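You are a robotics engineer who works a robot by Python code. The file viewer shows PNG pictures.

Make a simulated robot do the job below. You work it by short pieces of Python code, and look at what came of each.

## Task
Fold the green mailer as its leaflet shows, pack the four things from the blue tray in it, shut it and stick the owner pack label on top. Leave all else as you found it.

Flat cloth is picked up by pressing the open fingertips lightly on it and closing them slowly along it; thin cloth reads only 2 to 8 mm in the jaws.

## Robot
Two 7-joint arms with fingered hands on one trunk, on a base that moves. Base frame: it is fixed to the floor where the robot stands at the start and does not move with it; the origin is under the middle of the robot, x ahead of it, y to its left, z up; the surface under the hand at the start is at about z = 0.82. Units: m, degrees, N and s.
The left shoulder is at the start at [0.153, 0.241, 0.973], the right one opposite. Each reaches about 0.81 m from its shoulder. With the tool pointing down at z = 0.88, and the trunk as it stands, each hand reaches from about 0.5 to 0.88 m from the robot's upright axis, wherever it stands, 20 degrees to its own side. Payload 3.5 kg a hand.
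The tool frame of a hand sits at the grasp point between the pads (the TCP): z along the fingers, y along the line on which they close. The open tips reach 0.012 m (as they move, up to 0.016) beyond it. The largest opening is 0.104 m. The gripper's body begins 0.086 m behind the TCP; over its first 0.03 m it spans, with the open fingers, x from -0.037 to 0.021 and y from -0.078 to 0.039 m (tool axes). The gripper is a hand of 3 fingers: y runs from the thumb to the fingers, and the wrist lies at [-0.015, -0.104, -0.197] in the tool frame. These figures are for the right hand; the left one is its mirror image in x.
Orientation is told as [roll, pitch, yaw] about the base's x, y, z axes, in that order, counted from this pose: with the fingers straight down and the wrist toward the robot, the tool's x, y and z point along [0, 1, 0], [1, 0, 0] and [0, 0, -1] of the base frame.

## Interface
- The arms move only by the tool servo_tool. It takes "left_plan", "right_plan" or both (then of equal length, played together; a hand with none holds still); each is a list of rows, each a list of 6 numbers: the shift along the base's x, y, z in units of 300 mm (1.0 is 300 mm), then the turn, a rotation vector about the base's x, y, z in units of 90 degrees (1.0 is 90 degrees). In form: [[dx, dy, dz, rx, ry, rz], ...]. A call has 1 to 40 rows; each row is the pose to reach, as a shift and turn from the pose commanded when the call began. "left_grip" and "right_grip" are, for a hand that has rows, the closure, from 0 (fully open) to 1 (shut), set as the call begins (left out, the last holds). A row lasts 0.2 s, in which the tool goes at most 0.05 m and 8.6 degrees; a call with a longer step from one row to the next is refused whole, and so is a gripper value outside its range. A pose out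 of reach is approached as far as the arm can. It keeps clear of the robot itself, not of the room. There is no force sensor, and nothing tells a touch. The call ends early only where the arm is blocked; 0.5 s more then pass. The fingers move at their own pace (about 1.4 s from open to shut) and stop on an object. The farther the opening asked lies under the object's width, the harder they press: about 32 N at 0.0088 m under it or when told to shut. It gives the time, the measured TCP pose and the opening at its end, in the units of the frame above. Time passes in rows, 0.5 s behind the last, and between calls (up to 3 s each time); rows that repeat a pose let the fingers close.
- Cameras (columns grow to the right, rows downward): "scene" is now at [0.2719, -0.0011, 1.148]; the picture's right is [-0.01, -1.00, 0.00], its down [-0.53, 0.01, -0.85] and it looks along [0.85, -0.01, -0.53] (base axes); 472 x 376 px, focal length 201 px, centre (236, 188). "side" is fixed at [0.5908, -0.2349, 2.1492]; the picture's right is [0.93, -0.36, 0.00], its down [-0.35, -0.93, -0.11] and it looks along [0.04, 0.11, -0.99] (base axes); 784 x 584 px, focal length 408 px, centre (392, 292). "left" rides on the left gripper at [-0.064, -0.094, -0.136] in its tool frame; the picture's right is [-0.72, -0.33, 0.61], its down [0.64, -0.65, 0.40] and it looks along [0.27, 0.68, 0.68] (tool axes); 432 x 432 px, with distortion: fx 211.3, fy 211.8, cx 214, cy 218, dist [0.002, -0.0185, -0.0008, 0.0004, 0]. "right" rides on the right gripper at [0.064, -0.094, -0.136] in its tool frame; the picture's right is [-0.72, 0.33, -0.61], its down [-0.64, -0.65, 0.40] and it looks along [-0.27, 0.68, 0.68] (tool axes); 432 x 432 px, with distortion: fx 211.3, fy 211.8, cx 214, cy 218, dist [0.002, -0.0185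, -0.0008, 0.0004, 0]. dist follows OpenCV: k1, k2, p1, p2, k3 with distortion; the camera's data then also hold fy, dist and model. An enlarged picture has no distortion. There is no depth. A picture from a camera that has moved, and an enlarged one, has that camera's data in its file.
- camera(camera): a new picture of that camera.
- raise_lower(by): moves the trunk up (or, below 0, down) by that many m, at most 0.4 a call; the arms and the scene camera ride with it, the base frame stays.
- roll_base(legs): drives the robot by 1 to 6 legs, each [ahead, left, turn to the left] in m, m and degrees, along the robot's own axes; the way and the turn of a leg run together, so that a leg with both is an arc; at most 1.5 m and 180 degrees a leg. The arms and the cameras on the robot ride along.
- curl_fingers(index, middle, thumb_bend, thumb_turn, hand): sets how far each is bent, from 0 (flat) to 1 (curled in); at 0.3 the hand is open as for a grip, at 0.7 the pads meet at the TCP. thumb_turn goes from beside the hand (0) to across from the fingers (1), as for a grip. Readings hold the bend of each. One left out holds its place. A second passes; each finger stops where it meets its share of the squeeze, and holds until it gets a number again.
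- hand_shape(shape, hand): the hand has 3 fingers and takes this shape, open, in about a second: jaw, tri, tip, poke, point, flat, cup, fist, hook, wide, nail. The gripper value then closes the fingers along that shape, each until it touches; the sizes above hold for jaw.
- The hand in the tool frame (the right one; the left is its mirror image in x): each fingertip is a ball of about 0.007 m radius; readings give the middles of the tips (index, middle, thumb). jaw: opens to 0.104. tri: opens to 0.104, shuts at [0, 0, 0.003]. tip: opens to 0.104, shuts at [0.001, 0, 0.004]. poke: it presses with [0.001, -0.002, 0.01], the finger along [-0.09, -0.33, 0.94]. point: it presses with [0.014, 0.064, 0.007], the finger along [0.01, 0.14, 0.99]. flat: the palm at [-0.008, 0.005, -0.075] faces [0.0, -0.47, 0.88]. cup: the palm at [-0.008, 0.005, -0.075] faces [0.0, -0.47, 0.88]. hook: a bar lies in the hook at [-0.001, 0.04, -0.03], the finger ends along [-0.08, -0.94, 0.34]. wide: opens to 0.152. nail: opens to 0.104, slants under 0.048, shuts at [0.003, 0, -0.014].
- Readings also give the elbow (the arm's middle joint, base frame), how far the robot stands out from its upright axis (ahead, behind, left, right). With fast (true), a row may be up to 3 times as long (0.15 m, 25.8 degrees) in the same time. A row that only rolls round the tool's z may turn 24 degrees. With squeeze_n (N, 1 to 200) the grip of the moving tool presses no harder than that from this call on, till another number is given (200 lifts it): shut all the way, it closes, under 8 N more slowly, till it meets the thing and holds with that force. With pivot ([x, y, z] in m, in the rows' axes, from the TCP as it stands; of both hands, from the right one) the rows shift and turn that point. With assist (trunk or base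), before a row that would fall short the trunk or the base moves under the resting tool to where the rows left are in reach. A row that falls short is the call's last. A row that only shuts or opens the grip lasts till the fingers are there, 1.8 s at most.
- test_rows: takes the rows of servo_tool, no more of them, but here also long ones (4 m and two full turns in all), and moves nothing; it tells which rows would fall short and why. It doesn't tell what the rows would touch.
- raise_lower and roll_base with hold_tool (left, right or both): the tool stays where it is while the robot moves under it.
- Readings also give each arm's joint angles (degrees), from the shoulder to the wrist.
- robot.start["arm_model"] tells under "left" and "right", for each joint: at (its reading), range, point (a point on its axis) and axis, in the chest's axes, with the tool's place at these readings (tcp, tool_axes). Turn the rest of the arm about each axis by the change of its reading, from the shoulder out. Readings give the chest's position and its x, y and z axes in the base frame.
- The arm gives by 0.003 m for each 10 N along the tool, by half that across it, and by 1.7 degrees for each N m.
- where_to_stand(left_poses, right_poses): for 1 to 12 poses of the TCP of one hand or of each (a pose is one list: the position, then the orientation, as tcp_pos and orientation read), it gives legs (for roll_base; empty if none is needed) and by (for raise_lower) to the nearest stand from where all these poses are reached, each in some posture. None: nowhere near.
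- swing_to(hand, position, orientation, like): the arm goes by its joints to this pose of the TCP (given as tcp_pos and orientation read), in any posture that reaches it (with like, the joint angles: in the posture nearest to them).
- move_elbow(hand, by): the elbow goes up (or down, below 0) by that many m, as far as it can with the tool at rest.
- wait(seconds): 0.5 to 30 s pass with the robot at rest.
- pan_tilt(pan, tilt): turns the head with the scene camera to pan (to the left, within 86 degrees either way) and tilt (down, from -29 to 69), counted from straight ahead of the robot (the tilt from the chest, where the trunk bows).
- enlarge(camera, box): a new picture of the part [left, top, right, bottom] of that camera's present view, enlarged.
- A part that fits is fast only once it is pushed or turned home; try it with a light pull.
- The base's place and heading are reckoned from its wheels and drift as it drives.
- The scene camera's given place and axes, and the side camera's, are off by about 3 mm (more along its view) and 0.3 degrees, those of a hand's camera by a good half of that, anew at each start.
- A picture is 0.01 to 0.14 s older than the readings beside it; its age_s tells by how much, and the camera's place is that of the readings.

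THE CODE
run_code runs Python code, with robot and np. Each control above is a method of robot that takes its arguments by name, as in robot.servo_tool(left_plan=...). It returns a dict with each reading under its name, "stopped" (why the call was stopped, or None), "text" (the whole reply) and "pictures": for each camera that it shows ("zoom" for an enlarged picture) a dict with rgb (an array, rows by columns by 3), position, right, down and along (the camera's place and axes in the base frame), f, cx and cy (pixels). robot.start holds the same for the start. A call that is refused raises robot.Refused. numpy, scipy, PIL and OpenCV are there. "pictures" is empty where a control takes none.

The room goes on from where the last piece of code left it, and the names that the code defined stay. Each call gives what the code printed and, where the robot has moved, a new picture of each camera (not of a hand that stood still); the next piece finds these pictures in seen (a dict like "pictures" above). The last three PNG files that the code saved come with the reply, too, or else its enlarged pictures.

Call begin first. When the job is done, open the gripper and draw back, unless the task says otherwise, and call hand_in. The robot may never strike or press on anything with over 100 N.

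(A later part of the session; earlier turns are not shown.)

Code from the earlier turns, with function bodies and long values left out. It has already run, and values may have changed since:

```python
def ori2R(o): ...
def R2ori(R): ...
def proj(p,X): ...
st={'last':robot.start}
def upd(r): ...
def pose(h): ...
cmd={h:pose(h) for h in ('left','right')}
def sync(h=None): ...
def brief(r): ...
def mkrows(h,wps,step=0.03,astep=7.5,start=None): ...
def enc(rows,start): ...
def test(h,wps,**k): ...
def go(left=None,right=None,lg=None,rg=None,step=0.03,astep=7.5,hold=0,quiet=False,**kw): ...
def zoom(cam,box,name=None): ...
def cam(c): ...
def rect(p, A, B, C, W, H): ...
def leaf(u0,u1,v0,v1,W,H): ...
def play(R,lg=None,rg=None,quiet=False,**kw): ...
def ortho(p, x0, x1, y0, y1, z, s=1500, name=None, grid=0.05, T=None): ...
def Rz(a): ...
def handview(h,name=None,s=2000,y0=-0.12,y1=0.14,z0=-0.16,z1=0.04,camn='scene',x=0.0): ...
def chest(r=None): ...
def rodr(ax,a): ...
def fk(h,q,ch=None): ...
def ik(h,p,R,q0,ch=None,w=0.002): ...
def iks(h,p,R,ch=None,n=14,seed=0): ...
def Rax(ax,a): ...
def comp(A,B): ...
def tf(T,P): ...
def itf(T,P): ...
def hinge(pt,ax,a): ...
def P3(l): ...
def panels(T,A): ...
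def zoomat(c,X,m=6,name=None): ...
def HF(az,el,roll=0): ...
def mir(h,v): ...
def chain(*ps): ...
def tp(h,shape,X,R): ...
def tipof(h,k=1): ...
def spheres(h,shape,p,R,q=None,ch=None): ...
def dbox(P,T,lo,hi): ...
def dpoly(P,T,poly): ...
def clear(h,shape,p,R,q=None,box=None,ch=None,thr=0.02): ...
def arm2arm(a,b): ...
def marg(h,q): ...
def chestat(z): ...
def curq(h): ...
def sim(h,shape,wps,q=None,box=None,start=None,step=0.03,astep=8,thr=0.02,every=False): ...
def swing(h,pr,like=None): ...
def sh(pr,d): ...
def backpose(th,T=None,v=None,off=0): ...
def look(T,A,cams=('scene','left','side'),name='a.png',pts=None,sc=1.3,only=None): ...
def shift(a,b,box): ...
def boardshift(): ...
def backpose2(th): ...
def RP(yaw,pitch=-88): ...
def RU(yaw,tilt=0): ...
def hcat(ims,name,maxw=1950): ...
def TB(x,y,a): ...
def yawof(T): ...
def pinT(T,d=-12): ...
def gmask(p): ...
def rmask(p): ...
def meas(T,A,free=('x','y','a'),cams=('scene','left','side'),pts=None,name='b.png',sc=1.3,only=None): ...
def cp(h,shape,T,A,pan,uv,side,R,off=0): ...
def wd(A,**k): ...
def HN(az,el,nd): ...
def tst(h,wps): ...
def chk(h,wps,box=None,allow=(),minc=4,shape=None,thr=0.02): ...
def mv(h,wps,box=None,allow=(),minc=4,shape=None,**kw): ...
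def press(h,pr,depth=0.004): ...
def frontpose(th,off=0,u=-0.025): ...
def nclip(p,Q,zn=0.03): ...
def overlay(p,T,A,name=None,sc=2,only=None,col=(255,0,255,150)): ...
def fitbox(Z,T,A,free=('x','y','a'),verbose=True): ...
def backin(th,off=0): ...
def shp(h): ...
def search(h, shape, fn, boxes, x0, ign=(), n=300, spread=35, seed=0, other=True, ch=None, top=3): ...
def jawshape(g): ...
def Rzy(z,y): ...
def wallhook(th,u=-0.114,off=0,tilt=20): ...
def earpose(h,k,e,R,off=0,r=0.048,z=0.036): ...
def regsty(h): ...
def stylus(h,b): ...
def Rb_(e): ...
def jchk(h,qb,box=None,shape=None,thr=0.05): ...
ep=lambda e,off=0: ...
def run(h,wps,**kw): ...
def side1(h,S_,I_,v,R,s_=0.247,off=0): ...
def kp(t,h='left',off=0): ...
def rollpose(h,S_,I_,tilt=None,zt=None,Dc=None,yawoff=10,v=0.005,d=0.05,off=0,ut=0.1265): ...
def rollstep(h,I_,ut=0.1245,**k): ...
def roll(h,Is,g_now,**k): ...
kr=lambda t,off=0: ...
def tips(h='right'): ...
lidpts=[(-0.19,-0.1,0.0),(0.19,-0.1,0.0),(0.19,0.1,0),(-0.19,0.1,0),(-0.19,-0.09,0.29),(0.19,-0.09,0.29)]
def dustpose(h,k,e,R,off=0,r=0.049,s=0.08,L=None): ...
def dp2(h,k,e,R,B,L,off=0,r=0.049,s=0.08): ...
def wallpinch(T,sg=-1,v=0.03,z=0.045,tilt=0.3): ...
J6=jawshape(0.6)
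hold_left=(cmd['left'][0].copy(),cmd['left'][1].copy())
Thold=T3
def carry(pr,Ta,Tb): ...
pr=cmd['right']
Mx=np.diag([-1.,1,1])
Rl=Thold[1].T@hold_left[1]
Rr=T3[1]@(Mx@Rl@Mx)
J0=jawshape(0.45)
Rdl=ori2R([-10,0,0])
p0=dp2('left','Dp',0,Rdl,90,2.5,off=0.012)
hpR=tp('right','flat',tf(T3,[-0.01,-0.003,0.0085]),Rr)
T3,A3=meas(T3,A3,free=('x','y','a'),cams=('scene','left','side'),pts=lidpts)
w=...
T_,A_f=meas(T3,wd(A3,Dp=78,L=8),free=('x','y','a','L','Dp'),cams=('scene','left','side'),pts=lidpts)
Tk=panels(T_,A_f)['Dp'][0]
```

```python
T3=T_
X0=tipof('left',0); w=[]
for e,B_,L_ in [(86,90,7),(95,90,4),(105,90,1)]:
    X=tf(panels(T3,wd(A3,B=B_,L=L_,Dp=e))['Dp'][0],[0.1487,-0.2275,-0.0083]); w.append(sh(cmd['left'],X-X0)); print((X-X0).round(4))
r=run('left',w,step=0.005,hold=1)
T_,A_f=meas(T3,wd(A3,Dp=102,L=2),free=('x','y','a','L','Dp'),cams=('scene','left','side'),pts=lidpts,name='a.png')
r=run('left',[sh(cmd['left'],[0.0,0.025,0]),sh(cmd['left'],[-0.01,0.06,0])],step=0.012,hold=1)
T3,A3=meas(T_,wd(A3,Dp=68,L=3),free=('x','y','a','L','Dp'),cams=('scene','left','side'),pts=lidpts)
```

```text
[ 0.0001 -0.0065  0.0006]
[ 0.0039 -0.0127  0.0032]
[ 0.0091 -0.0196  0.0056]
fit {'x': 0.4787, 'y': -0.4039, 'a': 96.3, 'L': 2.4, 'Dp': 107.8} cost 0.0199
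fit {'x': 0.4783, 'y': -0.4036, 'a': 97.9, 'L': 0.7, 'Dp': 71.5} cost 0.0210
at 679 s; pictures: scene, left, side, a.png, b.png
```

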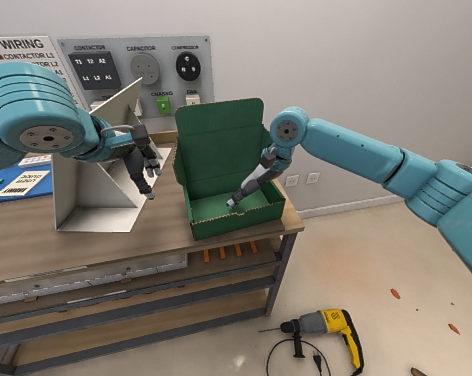

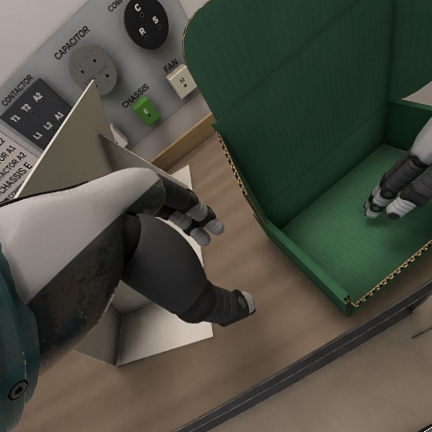

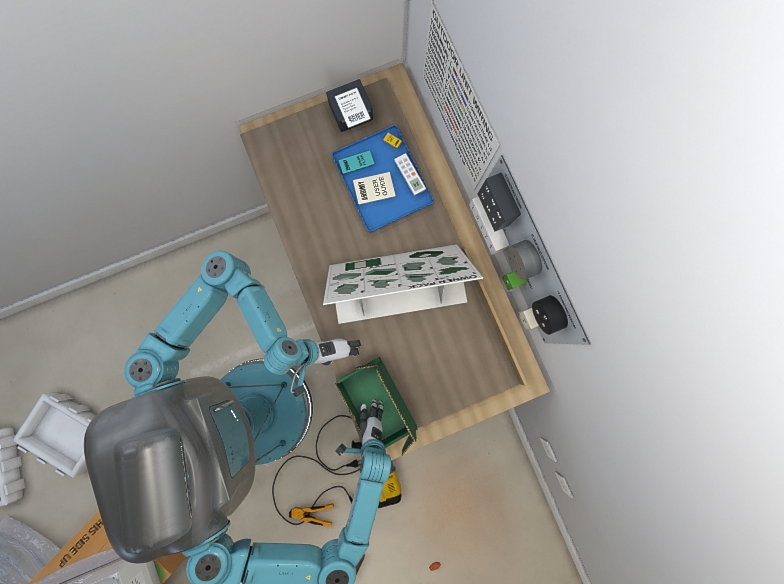

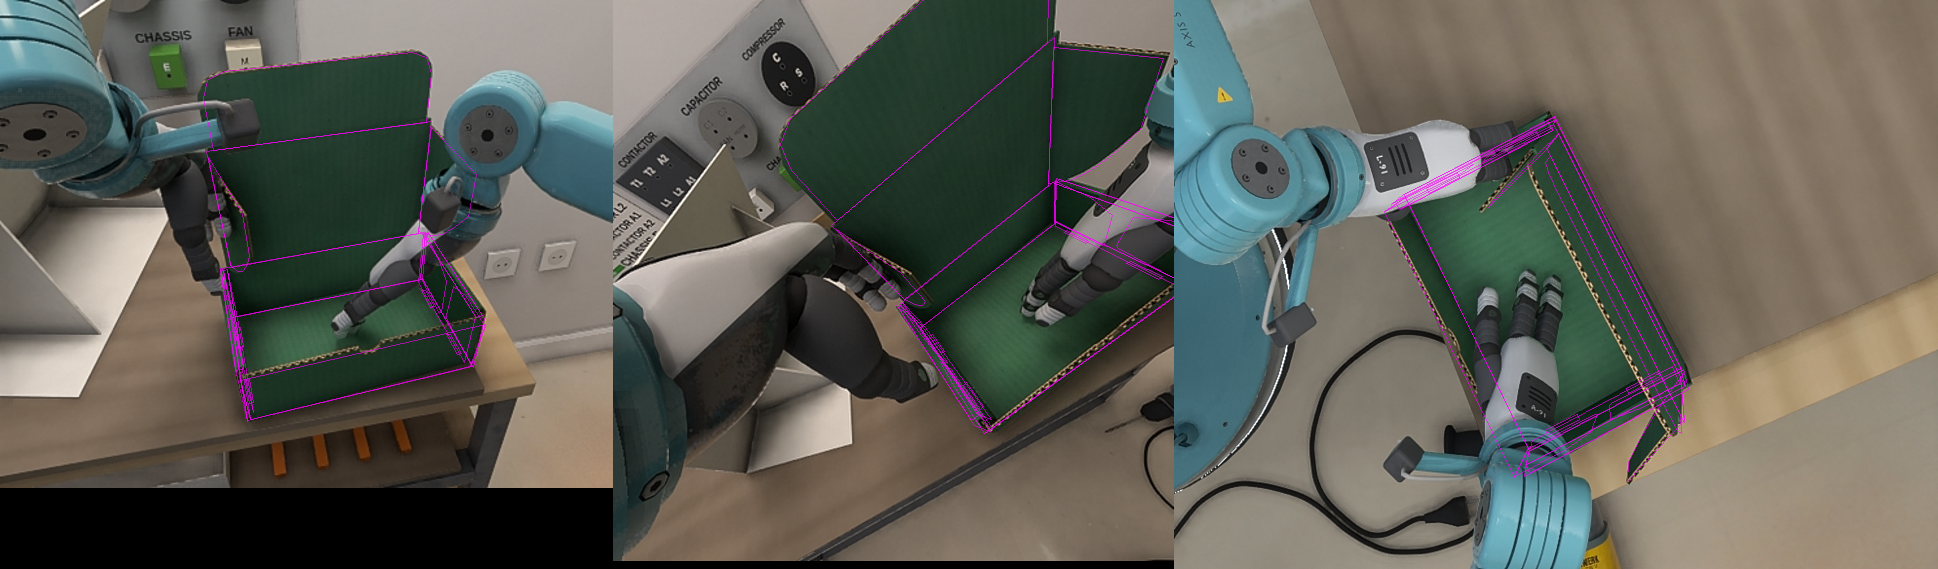

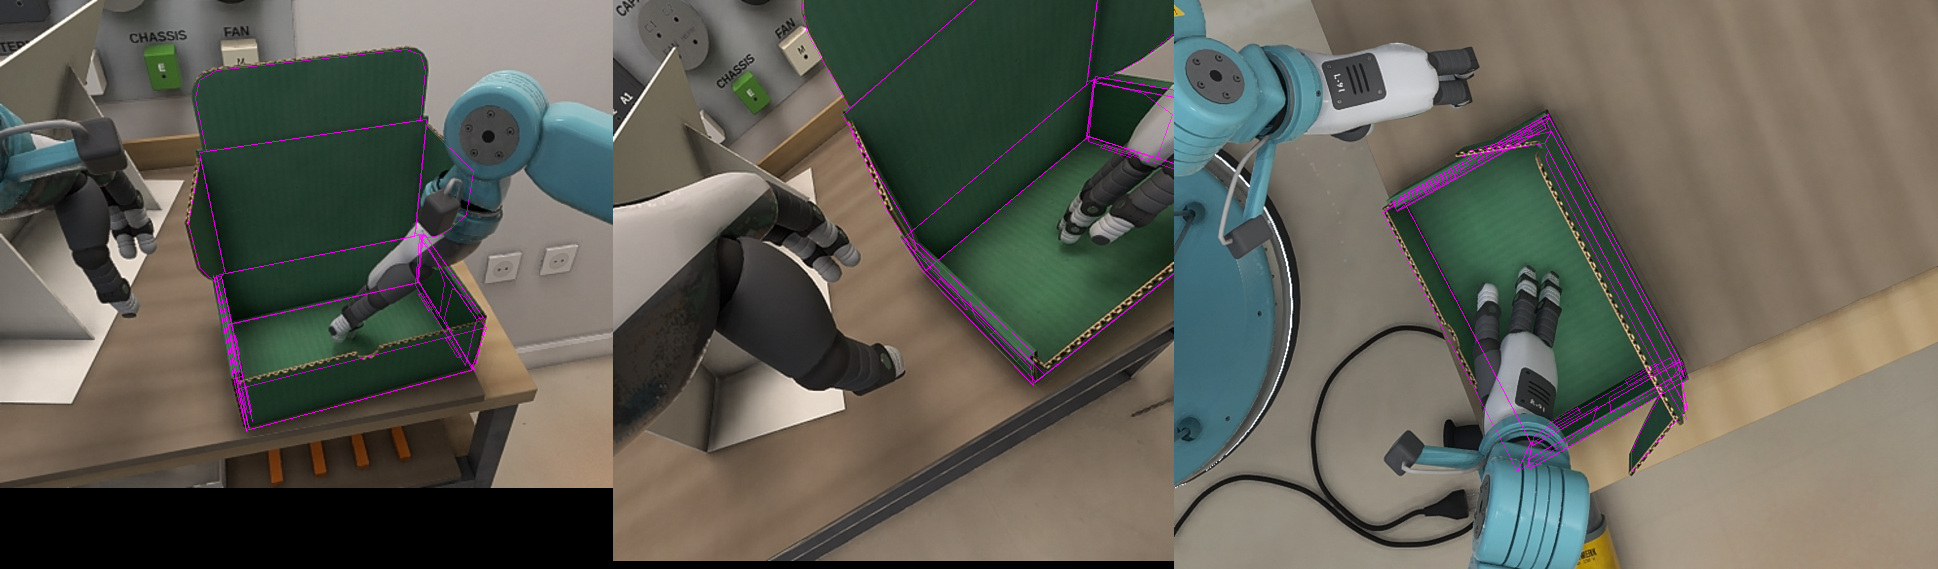

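```python
def tuckpinch(t,u=0.055,d=0.045,lag=0,yawo=0,L=None,T=None):
    T=T3 if T is None else T
    A=wd(A3,T=t) if L is None else wd(A3,T=t,L=L)
    Tk=panels(T,A)['T'][0]; X=tf(Tk,[u,-0.282-d,0])
    Rk=panels(T,wd(A,T=t-lag))['T'][0][1]
    z=Rk[:,1]; y=-Rk[:,2]
    z=Rax(y,yawo)@z
    R=Rzy(z,y); return (X-0.003*R[:,2],R)
J9=jawshape(0.98)
So=spheres('right','flat',*pose('right'),curq('right'))
for yo in (0,15,-15):
  q=curq('left'); print('yawo',yo)
  for t in [0,20,40,60,80,98]:
    p=tuckpinch(t,yawo=yo); q,er=ik('left',*p,q)
    print(t,p[0].round(3),R2ori(p[1]).round(0),q.round(0),round(er,2),clear('left',J9,*p,q,(T3,wd(A3,T=t)),thr=0.03),arm2arm(spheres('left',J9,*p,q),So), clear('right','flat',*pose('right'),curq('right'),(T3,wd(A3,T=t)),thr=0.04).get('T'))
```

```text
yawo 0
0 [ 0.539 -0.34   1.092] [-0. -1.  8.] [119.   0. -77.  61.  63. -94.  64.] 0.0 {'T': 0} 98 None
20 [ 0.523 -0.342  1.089] [  0. -21.   8.] [118.   7. -82.  88.  46. -96.  82.] 0.0 {'T': 0} 66 None
40 [ 0.508 -0.344  1.08 ] [  0. -41.   8.] [ 116.    8.  -92.  104.   26. -102.   96.] 0.0 {'T': 0} 22 31
60 [ 0.498 -0.345  1.067] [ -0. -61.   8.] [ 115.    5. -106.  109.    5. -111.  106.] 0.0 {'T': 0} -4 19
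80 [ 0.493 -0.346  1.051] [  0. -81.   8.] [  97.    5. -107.  103.  -35. -113.   96.] 0.0 {'T': 0} 42 14
98 [ 0.493 -0.346  1.036] [-180.  -81. -172.] [  90.    3. -113.   89.  -56. -113.  100.] 0.0 {'F': 0, 'T': 0, 'EFp': 27} 20 14
yawo 15
0 [ 0.539 -0.34   1.092] [15. -1.  8.] [122. -12. -82.  43.  60. -99.  51.] 0.0 {'T': 0} 61 None
20 [ 0.523 -0.343  1.088] [ 15. -21.   8.] [ 121.   -3.  -87.   75.   47. -103.   74.] 0.0 {'T': 0} 27 None
40 [ 0.509 -0.345  1.08 ] [ 15. -41.   8.] [ 120.   -2.  -96.   92.   31. -110.   90.] 0.0 {'T': 0} 0 31
60 [ 0.498 -0.346  1.067] [ 15. -61.   8.] [ 129.  -11. -120.   97.   33. -113.  117.] 0.0 {'T': 0} -20 19
80 [ 0.493 -0.347  1.051] [ 15. -81.   8.] [ 134.  -21. -138.   97.   35. -113.  136.] 2.96 {'T': 0} 16 14
98 [ 0.493 -0.347  1.036] [-165.  -81. -172.] [ 127.  -21. -145.   89.   21. -113.  137.] 7.76 {'F': -11, 'T': 0} 5 14
yawo -15
0 [ 0.539 -0.339  1.092] [-15.  -1.   8.] [114.  10. -72.  74.  64. -87.  74.] 0.0 {'T': 0} 132 None
20 [ 0.523 -0.341  1.088] [-15. -21.   8.] [112.  16. -77.  98.  44. -87.  88.] 0.0 {'T': 0} 104 None
40 [ 0.508 -0.343  1.08 ] [-15. -41.   8.] [109.  18. -86. 112.  19. -91.  99.] 0.0 {'T': 0} 52 31
60 [ 0.498 -0.345  1.067] [-15. -61.   8.] [ 106.   16. -100.  117.   -8.  -97.  106.] 0.0 {'T': 0} 30 19
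80 [ 0.493 -0.345  1.051] [-15. -81.   8.] [ 103.   13. -115.  111.  -34. -104.  111.] 0.0 {'T': 0} 62 14
98 [ 0.493 -0.345  1.036] [ 165.  -81. -172.] [ 100.    8. -125.   97.  -51. -110.  116.] 0.0 {'F': 6, 'T': 0, 'EFp': 7, 'Sp': 12, 'Rp': 15, 'Ip': 15} 46 14
at 679 s; pictures: none, as the robot has not moved
```

```python
tk=lambda t,**k: tuckpinch(t,u=0.06,d=0.047,lag=t*24/98,yawo=-20,**k)
q=curq('left')
for t in [0,20,40,60,80,98]:
    p=tk(t); q,er=ik('left',*p,q)
    print(t,p[0].round(3),R2ori(p[1]).round(0),q.round(0),round(er,2),clear('left',J9,*p,q,(T3,wd(A3,T=t)),thr=0.03),arm2arm(spheres('left',J9,*p,q),So))
p0=tk(0); J6=jawshape(0.6)
up=(p0[0]-0.05*p0[1][:,2],p0[1])
r=mv('left',[sh(cmd['left'],[0,0,0.10]),(np.array([0.48,-0.30,1.15]),p0[1]),up],box=(T3,A3),shape=J6,lg=0.6,minc=8)
r=mv('left',[p0],box=(T3,A3),shape=J6,step=0.015)
brief(r)
T_,A_f=meas(T3,A3,free=('L',),cams=('scene','left','side'),pts=lidpts)
Tk=panels(T_,A_f)['T'][0]; print([itf(Tk,tipof('left',k)).round(4) for k in (0,1,2)])
```

```text
0 [ 0.538 -0.334  1.094] [-20.  -1.   8.] [113.  14. -70.  78.  64. -84.  76.] 0.0 {'T': 0} 142
20 [ 0.521 -0.336  1.09 ] [-20. -16.   8.] [110.  19. -74.  97.  49. -84.  87.] 0.0 {'T': -1} 126
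40 [ 0.507 -0.338  1.082] [-20. -31.   8.] [108.  21. -79. 111.  30. -86.  96.] 0.0 {'T': -1} 86
60 [ 0.496 -0.34   1.069] [-20. -46.   8.] [105.  22. -88. 119.   8. -89. 102.] 0.0 {'T': -2} 56
80 [ 0.49  -0.34   1.053] [-20. -61.   8.] [101.  21. -99. 120. -15. -93. 107.] 0.0 {'T': -3} 52
98 [ 0.49  -0.34   1.037] [-20. -75.   8.] [  98.   19. -109.  115.  -35.  -96.  111.] 0.0 {'T': -3} 74
left clear {} arms 153 reach True
left clear {'T': 19} arms 133 reach True
t=683.0 stopped=None
 left [ 0.5389 -0.3329  1.0941] [-19.6  -0.8   7.8] w=0.0409 q=[113.7  14.2 -71.5  77.7  65.  -84.   75.9]
 right [ 0.4009 -0.4661  0.8762] [15.3 28.6 39.6] w=0.0000 q=[ 88.1  34.9 -69.9  92.8  87.5 -89.6  24.3]
fit {'L': 1.1} cost 0.0196
[array([ 0.0548, -0.3311, -0.0303]), array([ 0.0707, -0.3247, -0.0297]), array([ 0.0609, -0.3292,  0.0261])]
at 683 s; pictures: scene, left, side, b.png
```

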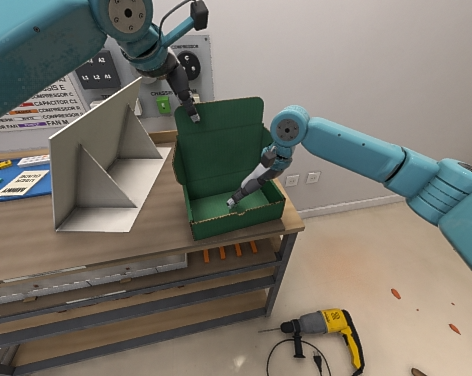

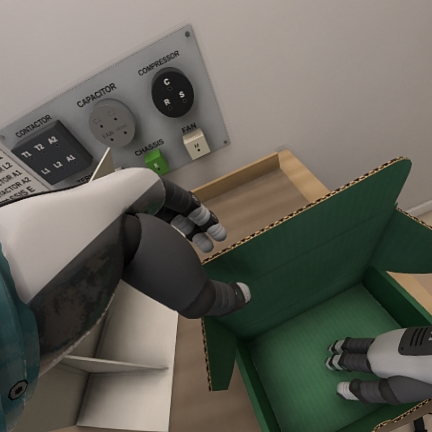

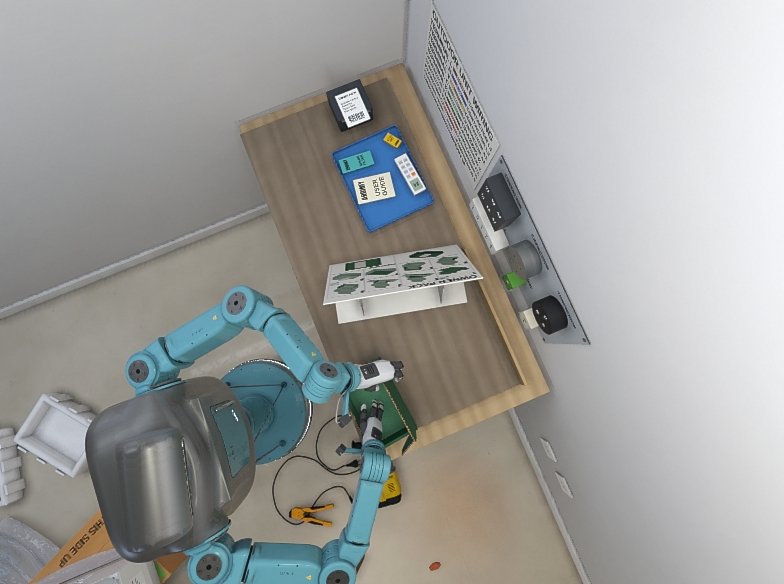

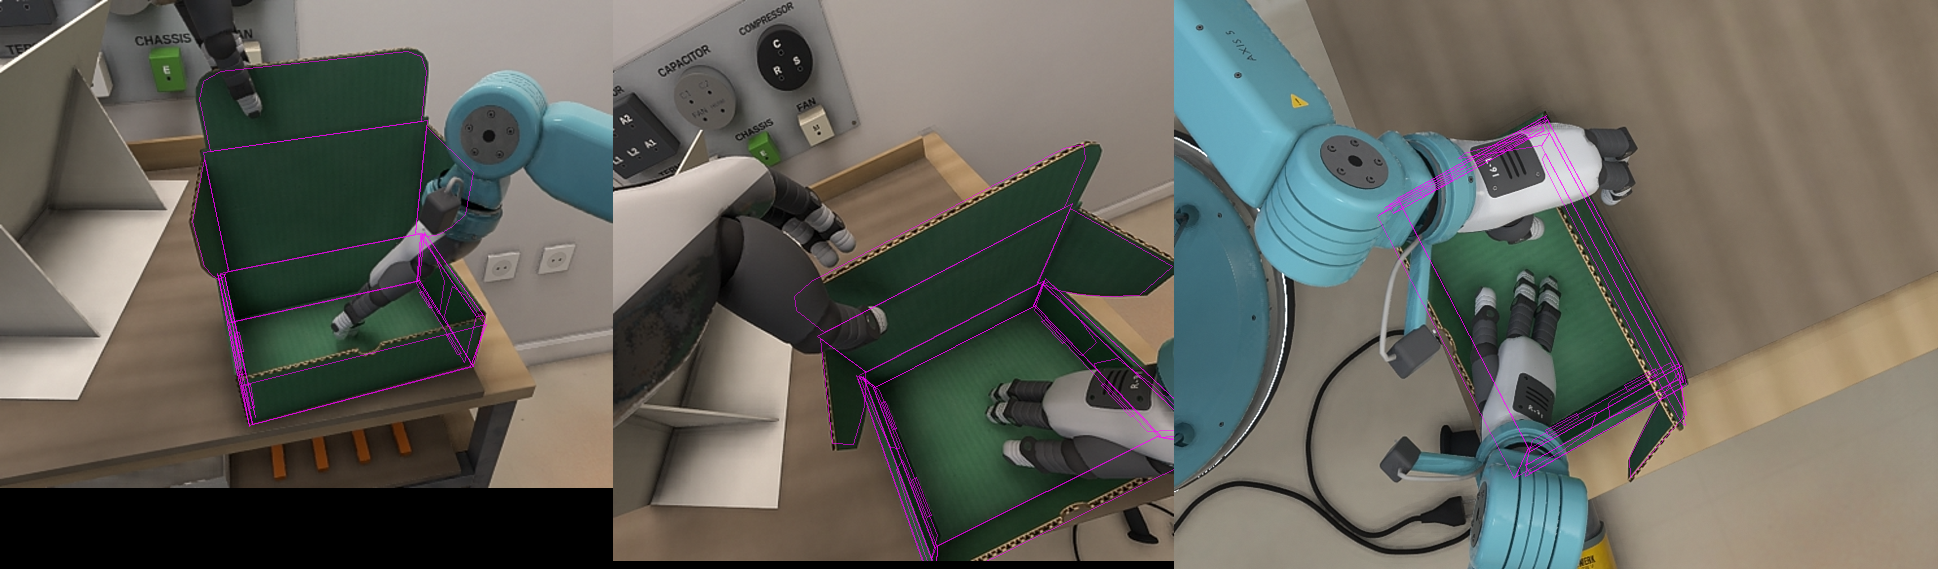

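```python
A3['L']=A_f['L']
r=go(left=[tk(0)],lg=1.0,hold=5,squeeze_n=16,quiet=True); print(r['left_grip_width'])
lagf=lambda t: np.interp(t,[0,15,40,98],[0,-5,3,24])
tk=lambda t,**k: tuckpinch(t,u=0.06,d=0.047,lag=lagf(t),yawo=-20,**k)
r=run('left',[tk(t) for t in (5,10,15,22,30,40,50)],step=0.008,astep=5,hold=1)
print(r['left_grip_width'])
T_,A_f=meas(T3,wd(A3,T=50),free=('x','y','B','L','T'),cams=('scene','left','right','side'),pts=lidpts,sc=1.0)
Tk=panels(T_,A_f)['T'][0]; print([itf(Tk,tipof('left',k)).round(4) for k in (0,1,2)])
```

```text
left err [ 0.0029  0.0021 -0.0019] 0.3
0.0
left err [-0.0019 -0.0004  0.0074] 0.5
0.0
fit {'x': 0.4815, 'y': -0.4043, 'B': 94.3, 'L': 3.5, 'T': 20.4} cost 0.0170
[array([ 0.0579, -0.3265, -0.0068]), array([ 0.0712, -0.3218, -0.0063]), array([ 0.0619, -0.3248,  0.005 ])]
at 688 s; pictures: scene, left, side, b.png
```

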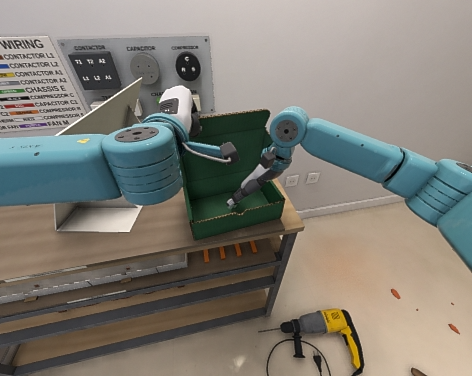

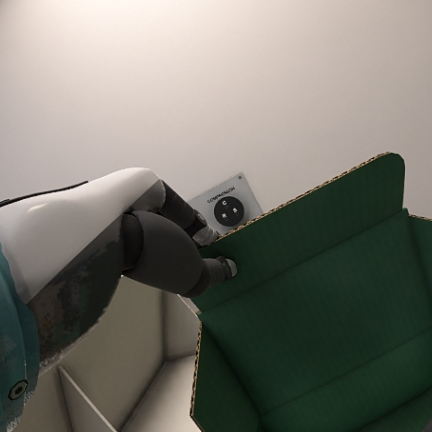

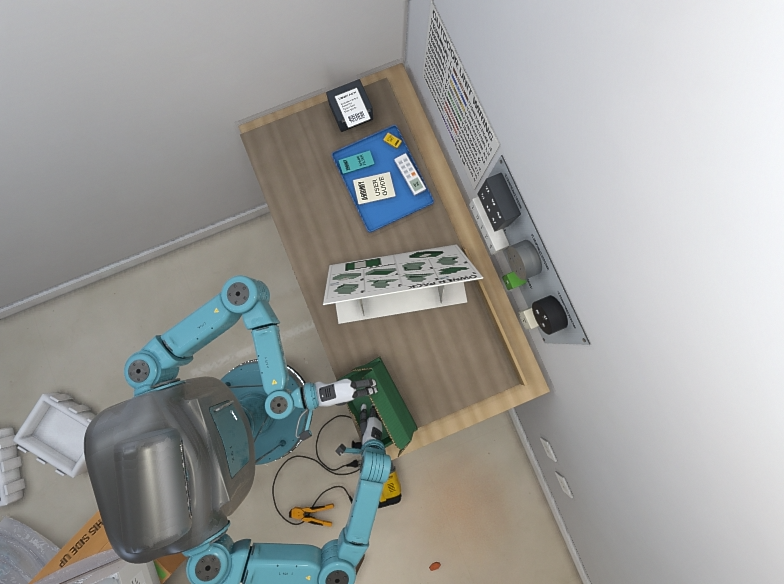

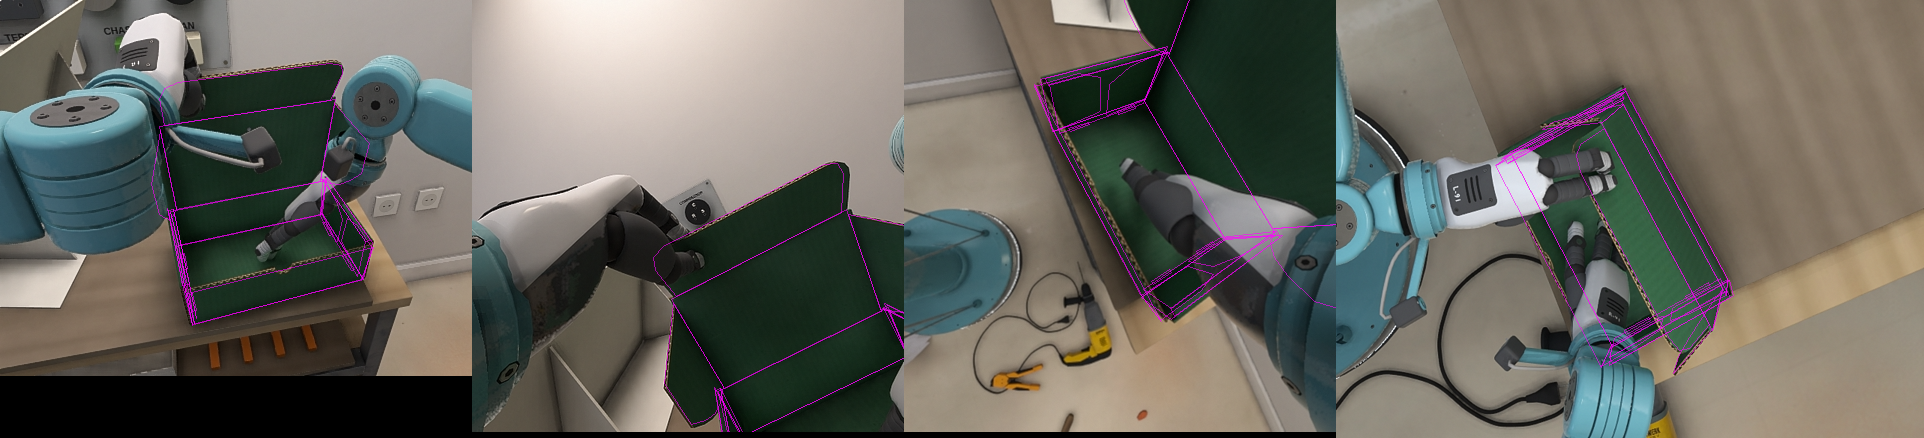

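```python
for t in (56,62,70):
    r=go(left=[tk(t,L=4)],step=0.006,astep=5,hold=2,quiet=True)
    print(t,(pose('left')[0]-cmd['left'][0]).round(4),(pose('right')[0]-cmd['right'][0]).round(4))
T_,A_f=meas(T3,wd(A3,T=60,L=4),free=('x','y','B','L','T'),cams=('scene','left','right','side'),pts=lidpts,sc=1.0)
Tk=panels(T_,A_f)['T'][0]; print([itf(Tk,tipof('left',k)).round(4) for k in (0,1,2)])
```

```text
left err [-0.002  -0.0017  0.0074] 1.0
56 [-0.002  -0.0017  0.0074] [ 0.0015 -0.0016  0.0033]
left err [-0.0019 -0.0003  0.007 ] 0.8
62 [-0.0019 -0.0003  0.007 ] [ 0.0019 -0.0009  0.0034]
left err [-0.0007 -0.0006  0.0065] 0.9
70 [-0.0007 -0.0006  0.0065] [0.0024 0.0005 0.0049]
fit {'x': 0.4824, 'y': -0.4042, 'B': 93.0, 'L': 5.3, 'T': 57.1} cost 0.0250
[array([ 0.0534, -0.3237, -0.0092]), array([ 0.0708, -0.318 , -0.0099]), array([ 0.0617, -0.3233,  0.0016])]
at 692 s; pictures: scene, left, side, b.png
```

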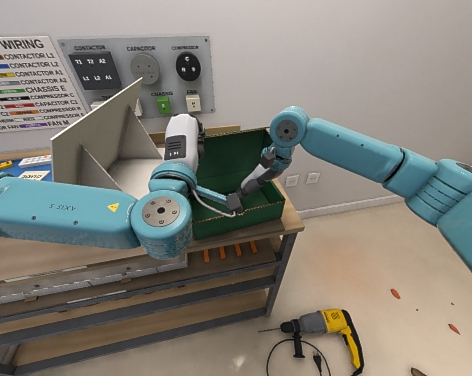

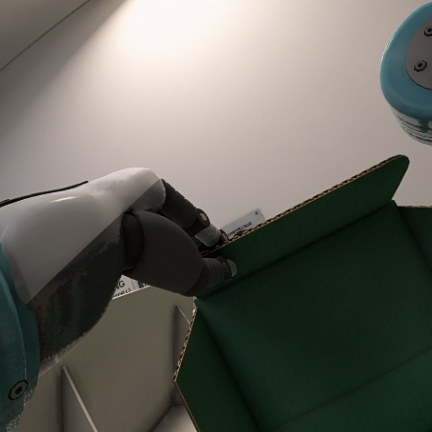

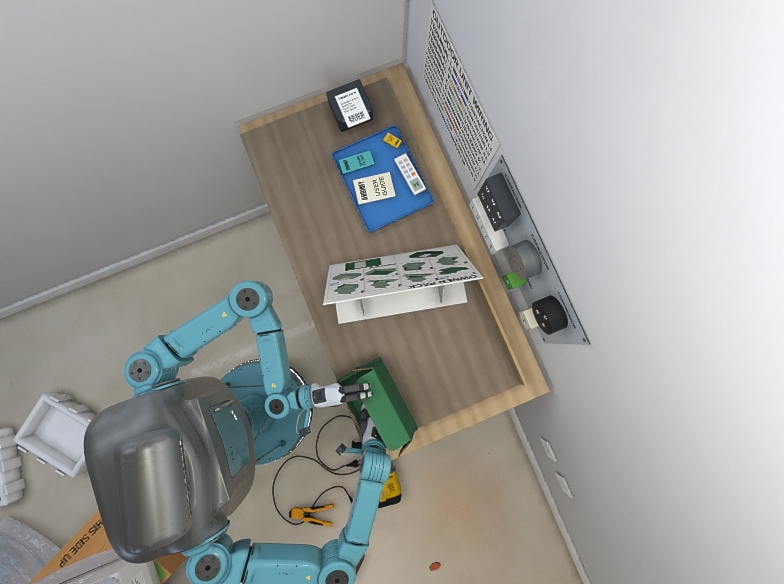

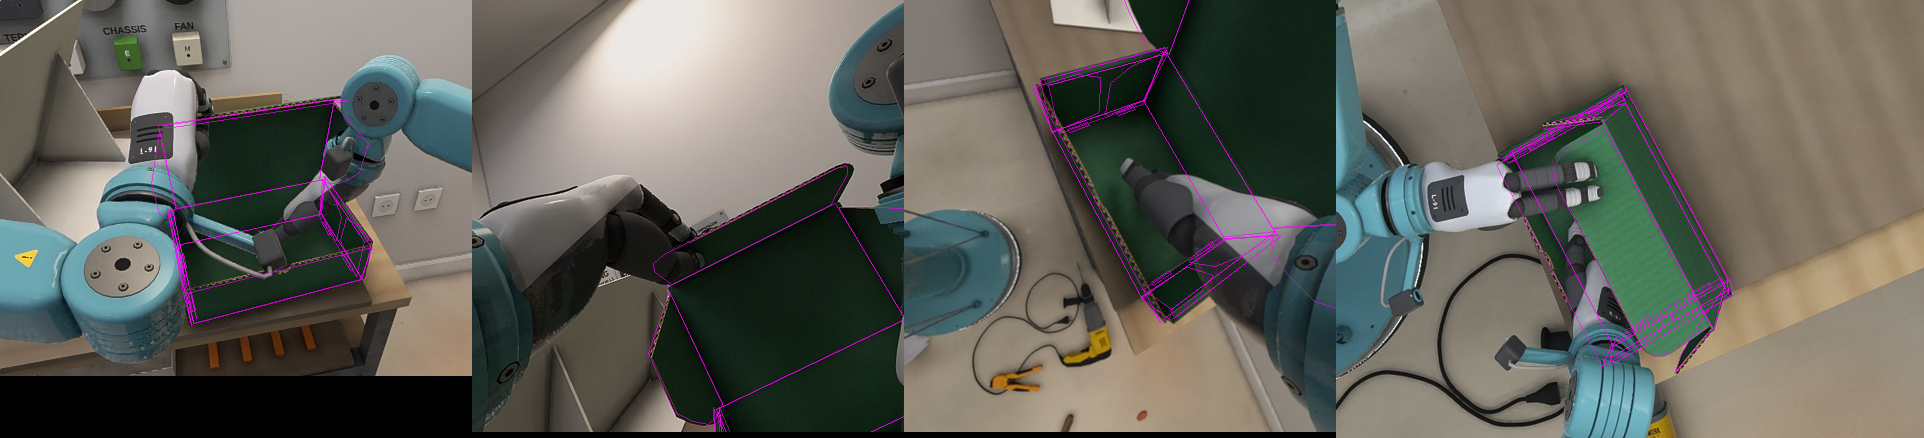

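```python
print(clear('right','flat',*pose('right'),curq('right'),(T_,A_f),thr=0.04))
print(arm2arm(spheres('left',J9,*pose('left'),curq('left')),spheres('right','flat',*pose('right'),curq('right'))))
pts=tf(T_,np.array([[-0.16,-0.08,0.12],[-0.16,0.1,0.12],[-0.03,0.1,0.28],[-0.03,-0.08,0.28],[-0.16,0.1,0.28]]))
z=zoomat('side',pts); z=zoomat('left',pts)
print(st['last']['text'])
```

```text
{'table': 16, 'board': 2, 'base': 0, 'F': 27, 'T': 0, 'Dm': 27}
54
time_s: 691.9
left_tcp_pos: [0.4831, -0.3418, 1.0642]
left_orientation: [-21.4, -60.7, 9.0]
left_grip_width: 0.0
left_shape: jaw
left_bend: [0.67, 0.7, 0.71, 1.0]
left_fingertips: [[-0.0072, 0.0051, 0.0046], [0.011, 0.0064, 0.0038], [0.0011, -0.0055, 0.0028]]
left_joint angles: [104.5, 20.4, -100.1, 122.0, -12.4, -94.8, 108.6]
left_elbow: [0.2948, -0.0169, 1.1025]
right_tcp_pos: [0.4017, -0.4641, 0.8776]
right_orientation: [15.3, 28.6, 39.4]
right_grip_width: 0.0
right_shape: flat
right_bend: [0.0, 0.01, 0.7, 0.0]
right_fingertips: [[0.0108, 0.0973, -0.0244], [-0.0103, 0.105, -0.0187], [0.04, 0.0566, -0.0464]]
right_joint angles: [87.8, 34.7, -70.1, 92.3, 87.3, -89.3, 24.1]
right_elbow: [0.2609, -0.7209, 1.0386]
left joints allow a turn about the tool's z of: [230.0, -80.0]
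trunk travel left (down, up): [-0.2, 0.554]
robot x, y, heading: [-0.0978, -0.3381, 0.2]
stands out: [0.6, 0.24, 0.38, 0.463]
chest position: [-0.0167, -0.3342, 1.1047]
chest axes: [[0.9751, 0.0019, -0.2215], [-0.002, 1.0, -0.0002], [0.2215, 0.0007, 0.9752]]
head pan, tilt: [-10.1, 41.9]
at 692 s; pictures: 1090_zoom.png, 1092_zoom.png
```

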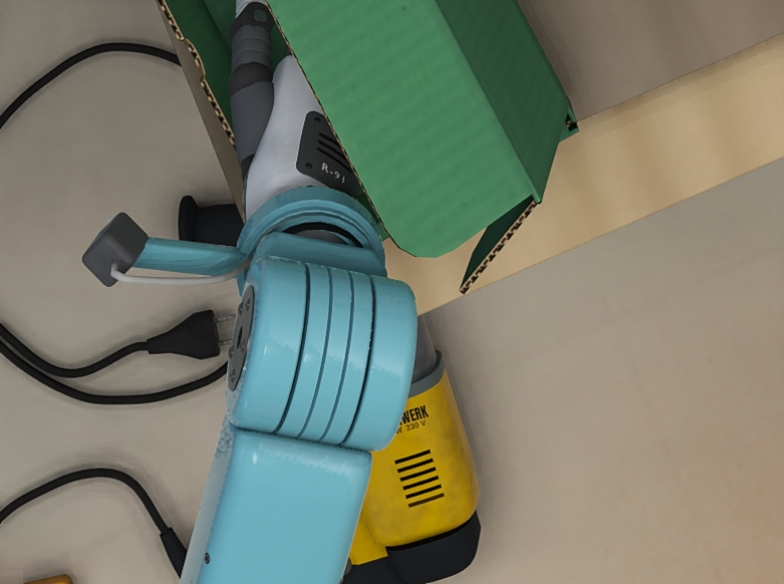

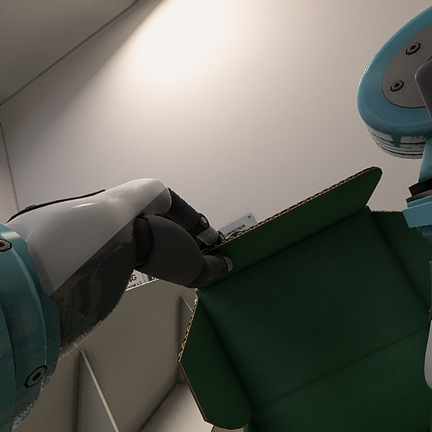

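```python
def tstep(T,A0,seq,Rends):
    Xc=pose('left')[0]; loc=itf(panels(T,A0)['T'][0],Xc); w=[]
    for (t,B_,L_),R in zip(seq,Rends):
        X=tf(panels(T,wd(A0,T=t,B=B_,L=L_))['T'][0],loc); w.append((cmd['left'][0]+X-Xc,R))
    return w
T3=TB(0.480,-0.404,97.9)
w=tstep(T3,A_f,[(62,91,3),(70,90,0),(80,90,-2)],[tk(72,L=0)[1],tk(78,L=0)[1],tk(85,L=0)[1]])
print([(x[0]-cmd['left'][0]).round(4) for x in w])
r=run('left',w,step=0.006,astep=5,hold=2)
T_,A_f=meas(T3,wd(A3,T=80,L=-2),free=('x','y','B','L','T'),cams=('scene','left','right','side'),pts=lidpts,sc=1.0)
Tk=panels(T_,A_f)['T'][0]; print([itf(Tk,tipof('left',k)).round(4) for k in (0,1,2)],clear('right','flat',*pose('right'),curq('right'),(T_,A_f),thr=0.04))
```

```text
[array([0.0125, 0.0017, 0.0008]), array([ 0.0219,  0.003 , -0.0014]), array([ 0.0244,  0.0034, -0.0069])]
left err [-0.0002  0.      0.0051] 0.6
fit {'x': 0.4832, 'y': -0.4032, 'B': 88.6, 'L': -0.5, 'T': 81.0} cost 0.0245
[array([ 0.052 , -0.3242, -0.0071]), array([ 0.0716, -0.3181, -0.0075]), array([ 0.0616, -0.3256,  0.0045])] {'table': 16, 'board': 2, 'base': 0, 'F': 25, 'T': 25}
at 694 s; pictures: scene, left, side, b.png
```

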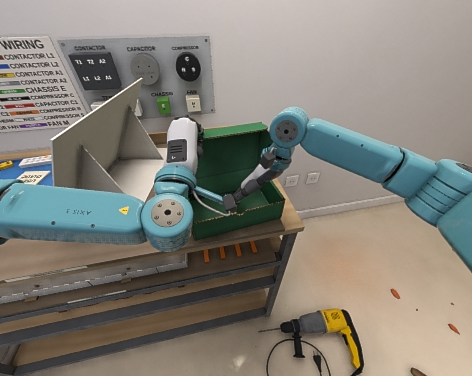

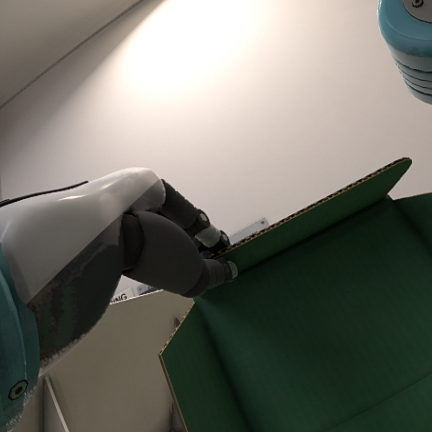

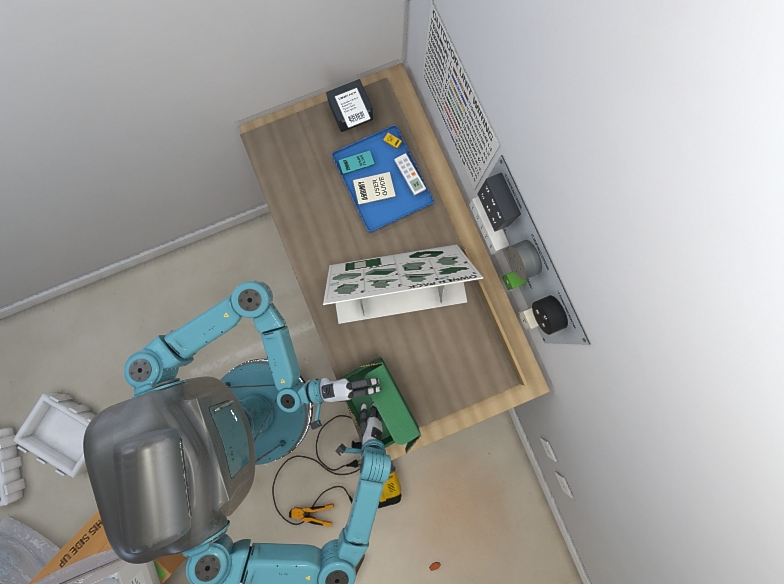

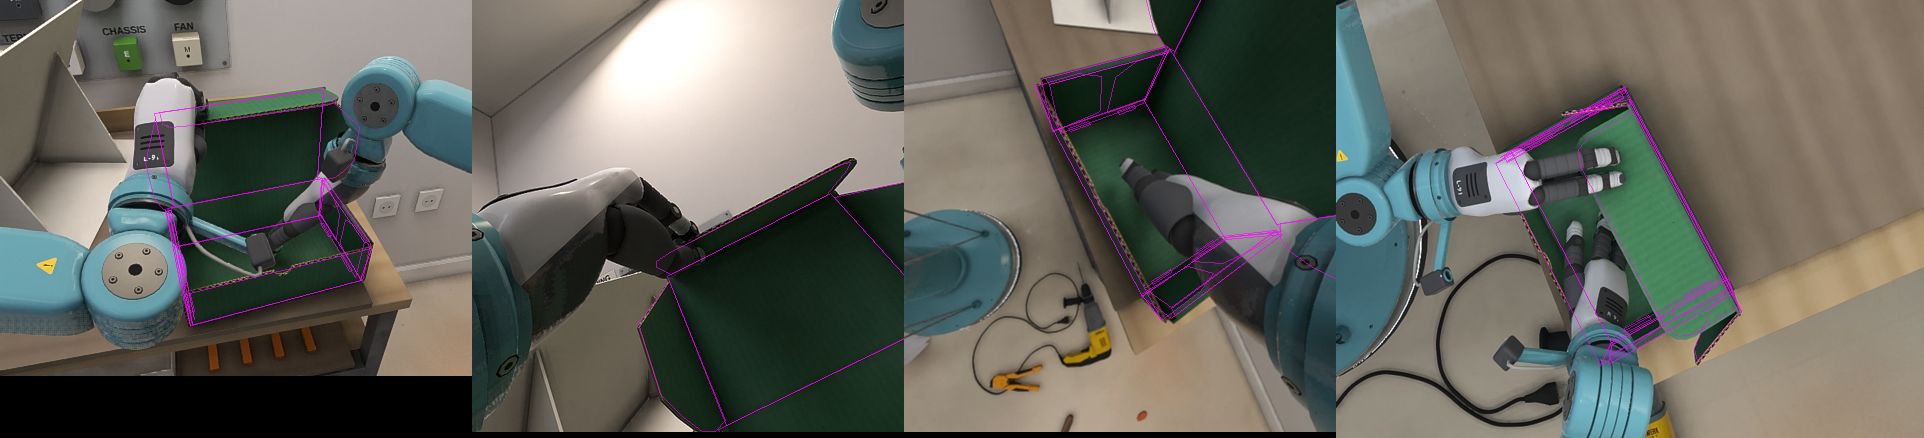

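```python
w=tstep(T3,A_f,[(88,89,-1),(94,89,-1)],[tk(90,L=0)[1],tk(94,L=0)[1]])
print([(x[0]-cmd['left'][0]).round(4) for x in w])
r=run('left',w,step=0.005,astep=5,hold=2)
T_,A_f=meas(T3,wd(A3,T=94,L=-1,B=89),free=('B','L','T'),cams=('scene','left','side'),pts=lidpts,sc=1.0,name='a.png')
w=tstep(T3,A_f,[(82,89,-1),(72,89,-1),(62,89,-1)],[tk(82,L=0)[1],tk(72,L=0)[1],tk(62,L=0)[1]])
e=pose('left')[0]-cmd['left'][0]
w=[sh(x,e*k) for x,k in zip(w,(0.3,0.6,0.9))]
r=run('left',w,step=0.006,astep=5,hold=1)
r=go(left=[cmd['left']],lg=0.6,hold=4,quiet=True)
T_,A_f=meas(T3,wd(A3,T=60,L=0,B=89),free=('x','y','B','L','T'),cams=('scene','left','side'),pts=lidpts)
```

```text
[array([-0.0014, -0.0002, -0.005 ]), array([-0.0019, -0.0003, -0.0094])]
left err [ 0.0006 -0.0012  0.0065] 1.5
fit {'B': 92.3, 'L': -8.9, 'T': 97.0} cost 0.0150
fit {'x': 0.4832, 'y': -0.4052, 'B': 88.1, 'L': 0.1, 'T': 54.8} cost 0.0109
at 701 s; pictures: scene, left, side, a.png, b.png
```

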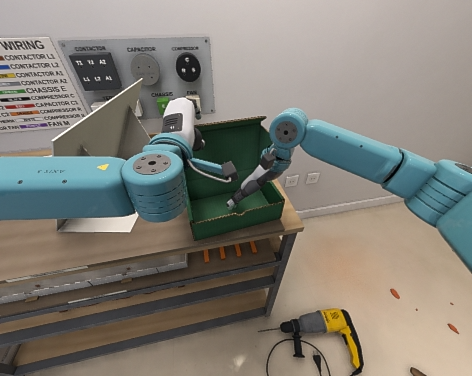

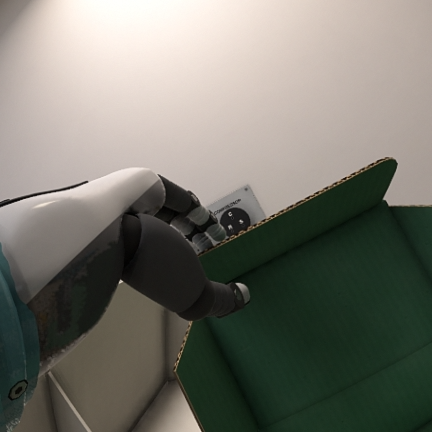

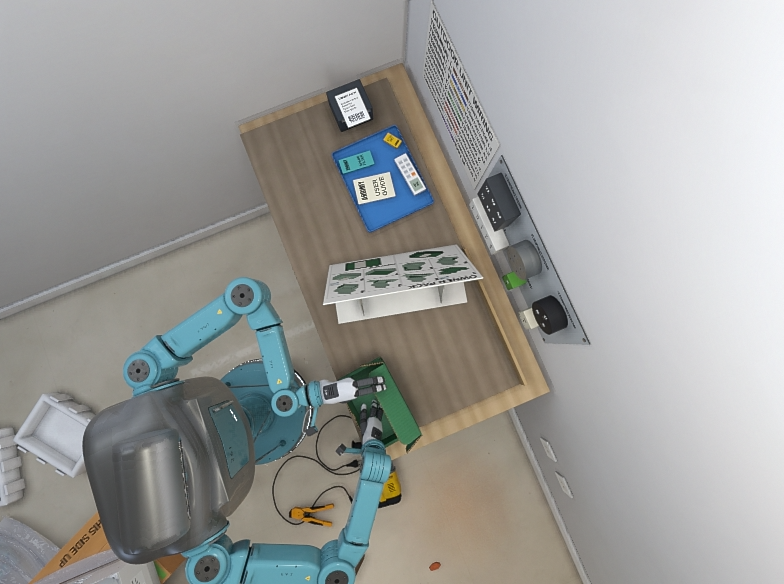

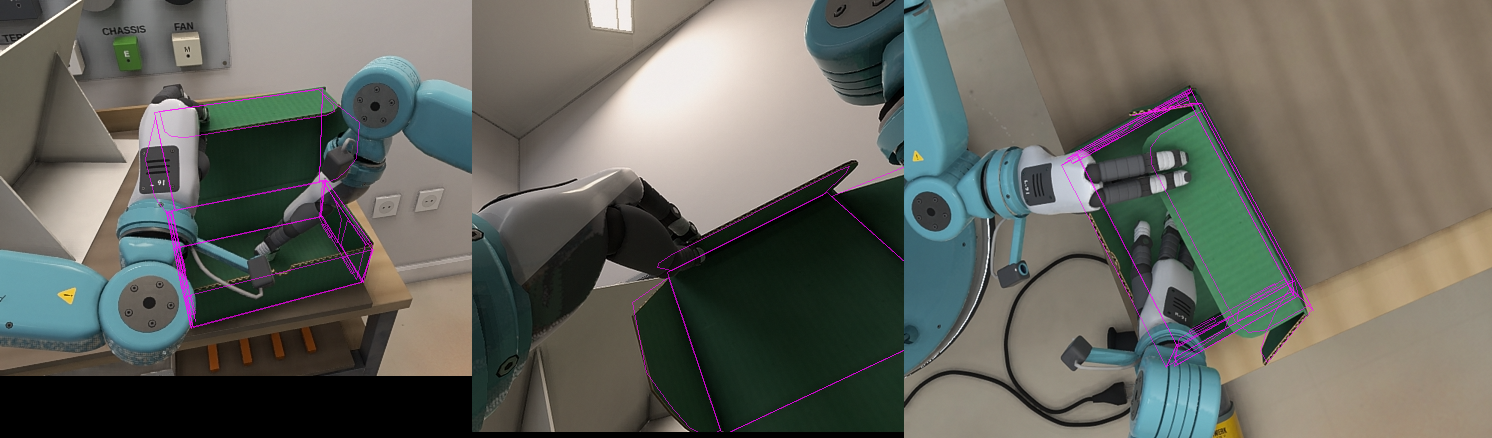

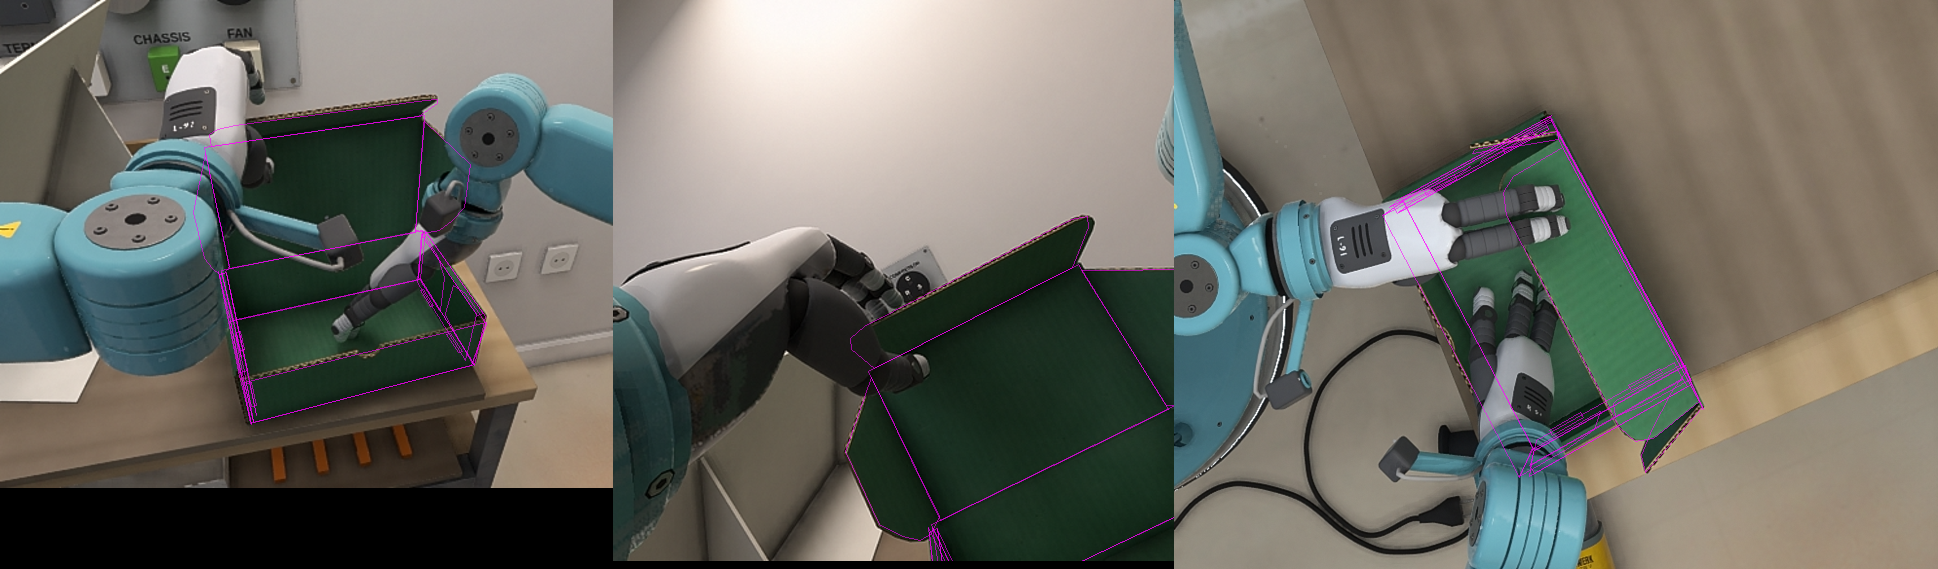

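```python
A3.update(T=55,L=0.5,B=88.5); T3=TB(0.4815,-0.4045,97.9)
pr=cmd['left']
r=mv('left',[(pr[0]-0.05*pr[1][:,2],pr[1]),(np.array([0.36,-0.25,1.08]),ori2R([-20,-20,0]))],box=(T3,A3),shape=J6)
def dpf(h,k,e,R,off=0,r=0.047,s=0.072,A=None,T=None):
    sg=1 if k=='Dp' else -1
    return cp(h,'flat',T3 if T is None else T,wd(A3 if A is None else A,**{k:e}),k,(sg*(0.106+r),-0.144-s),-1,R,off)
es=[70,90,110,131]
for x0 in (R2ori(HF(-40,25,0)),R2ori(HF(-40,25,-70))):
    print(x0)
    out=search('left','flat',lambda R:[dpf('left','Dp',e,R) for e in es],[(T3,wd(A3,Dp=e)) for e in es],x0,n=400,spread=30)
```

```text
left clear {'T': 19} arms 54 reach True
left err [ 0.0009 -0.0026 -0.0018] 0.3
[  0.      -6.1308 -40.    ]
(np.float64(0.12), array([ 26.,  22., -69.]), 27, array([109.,  29., -78.,  99.,  77., -87., -12.]))
(np.float64(0.11), array([ 26.,  13., -70.]), 33, array([106.,  36., -78., 106.,  75., -77., -10.]))
(np.float64(0.08), array([ 23.,  18., -67.]), 30, array([107.,  31., -77., 101.,  77., -84.,  -8.]))
[-60.3989  11.6248 -10.265 ]
(np.float64(0.24), array([-89.,   4., -20.]), 31, array([ 100.,   52., -107.,  109.,   36.,   21.,  136.]))
(np.float64(0.23), array([-90.,  -1., -16.]), 30, array([ 87.,  53., -96., 112.,  42.,  16., 120.]))
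(np.float64(0.22), array([-85., -18., -21.]), 41, array([ 82.,  49., -95., 101.,  32.,  31., 110.]))
at 703 s; pictures: scene, left, side
```

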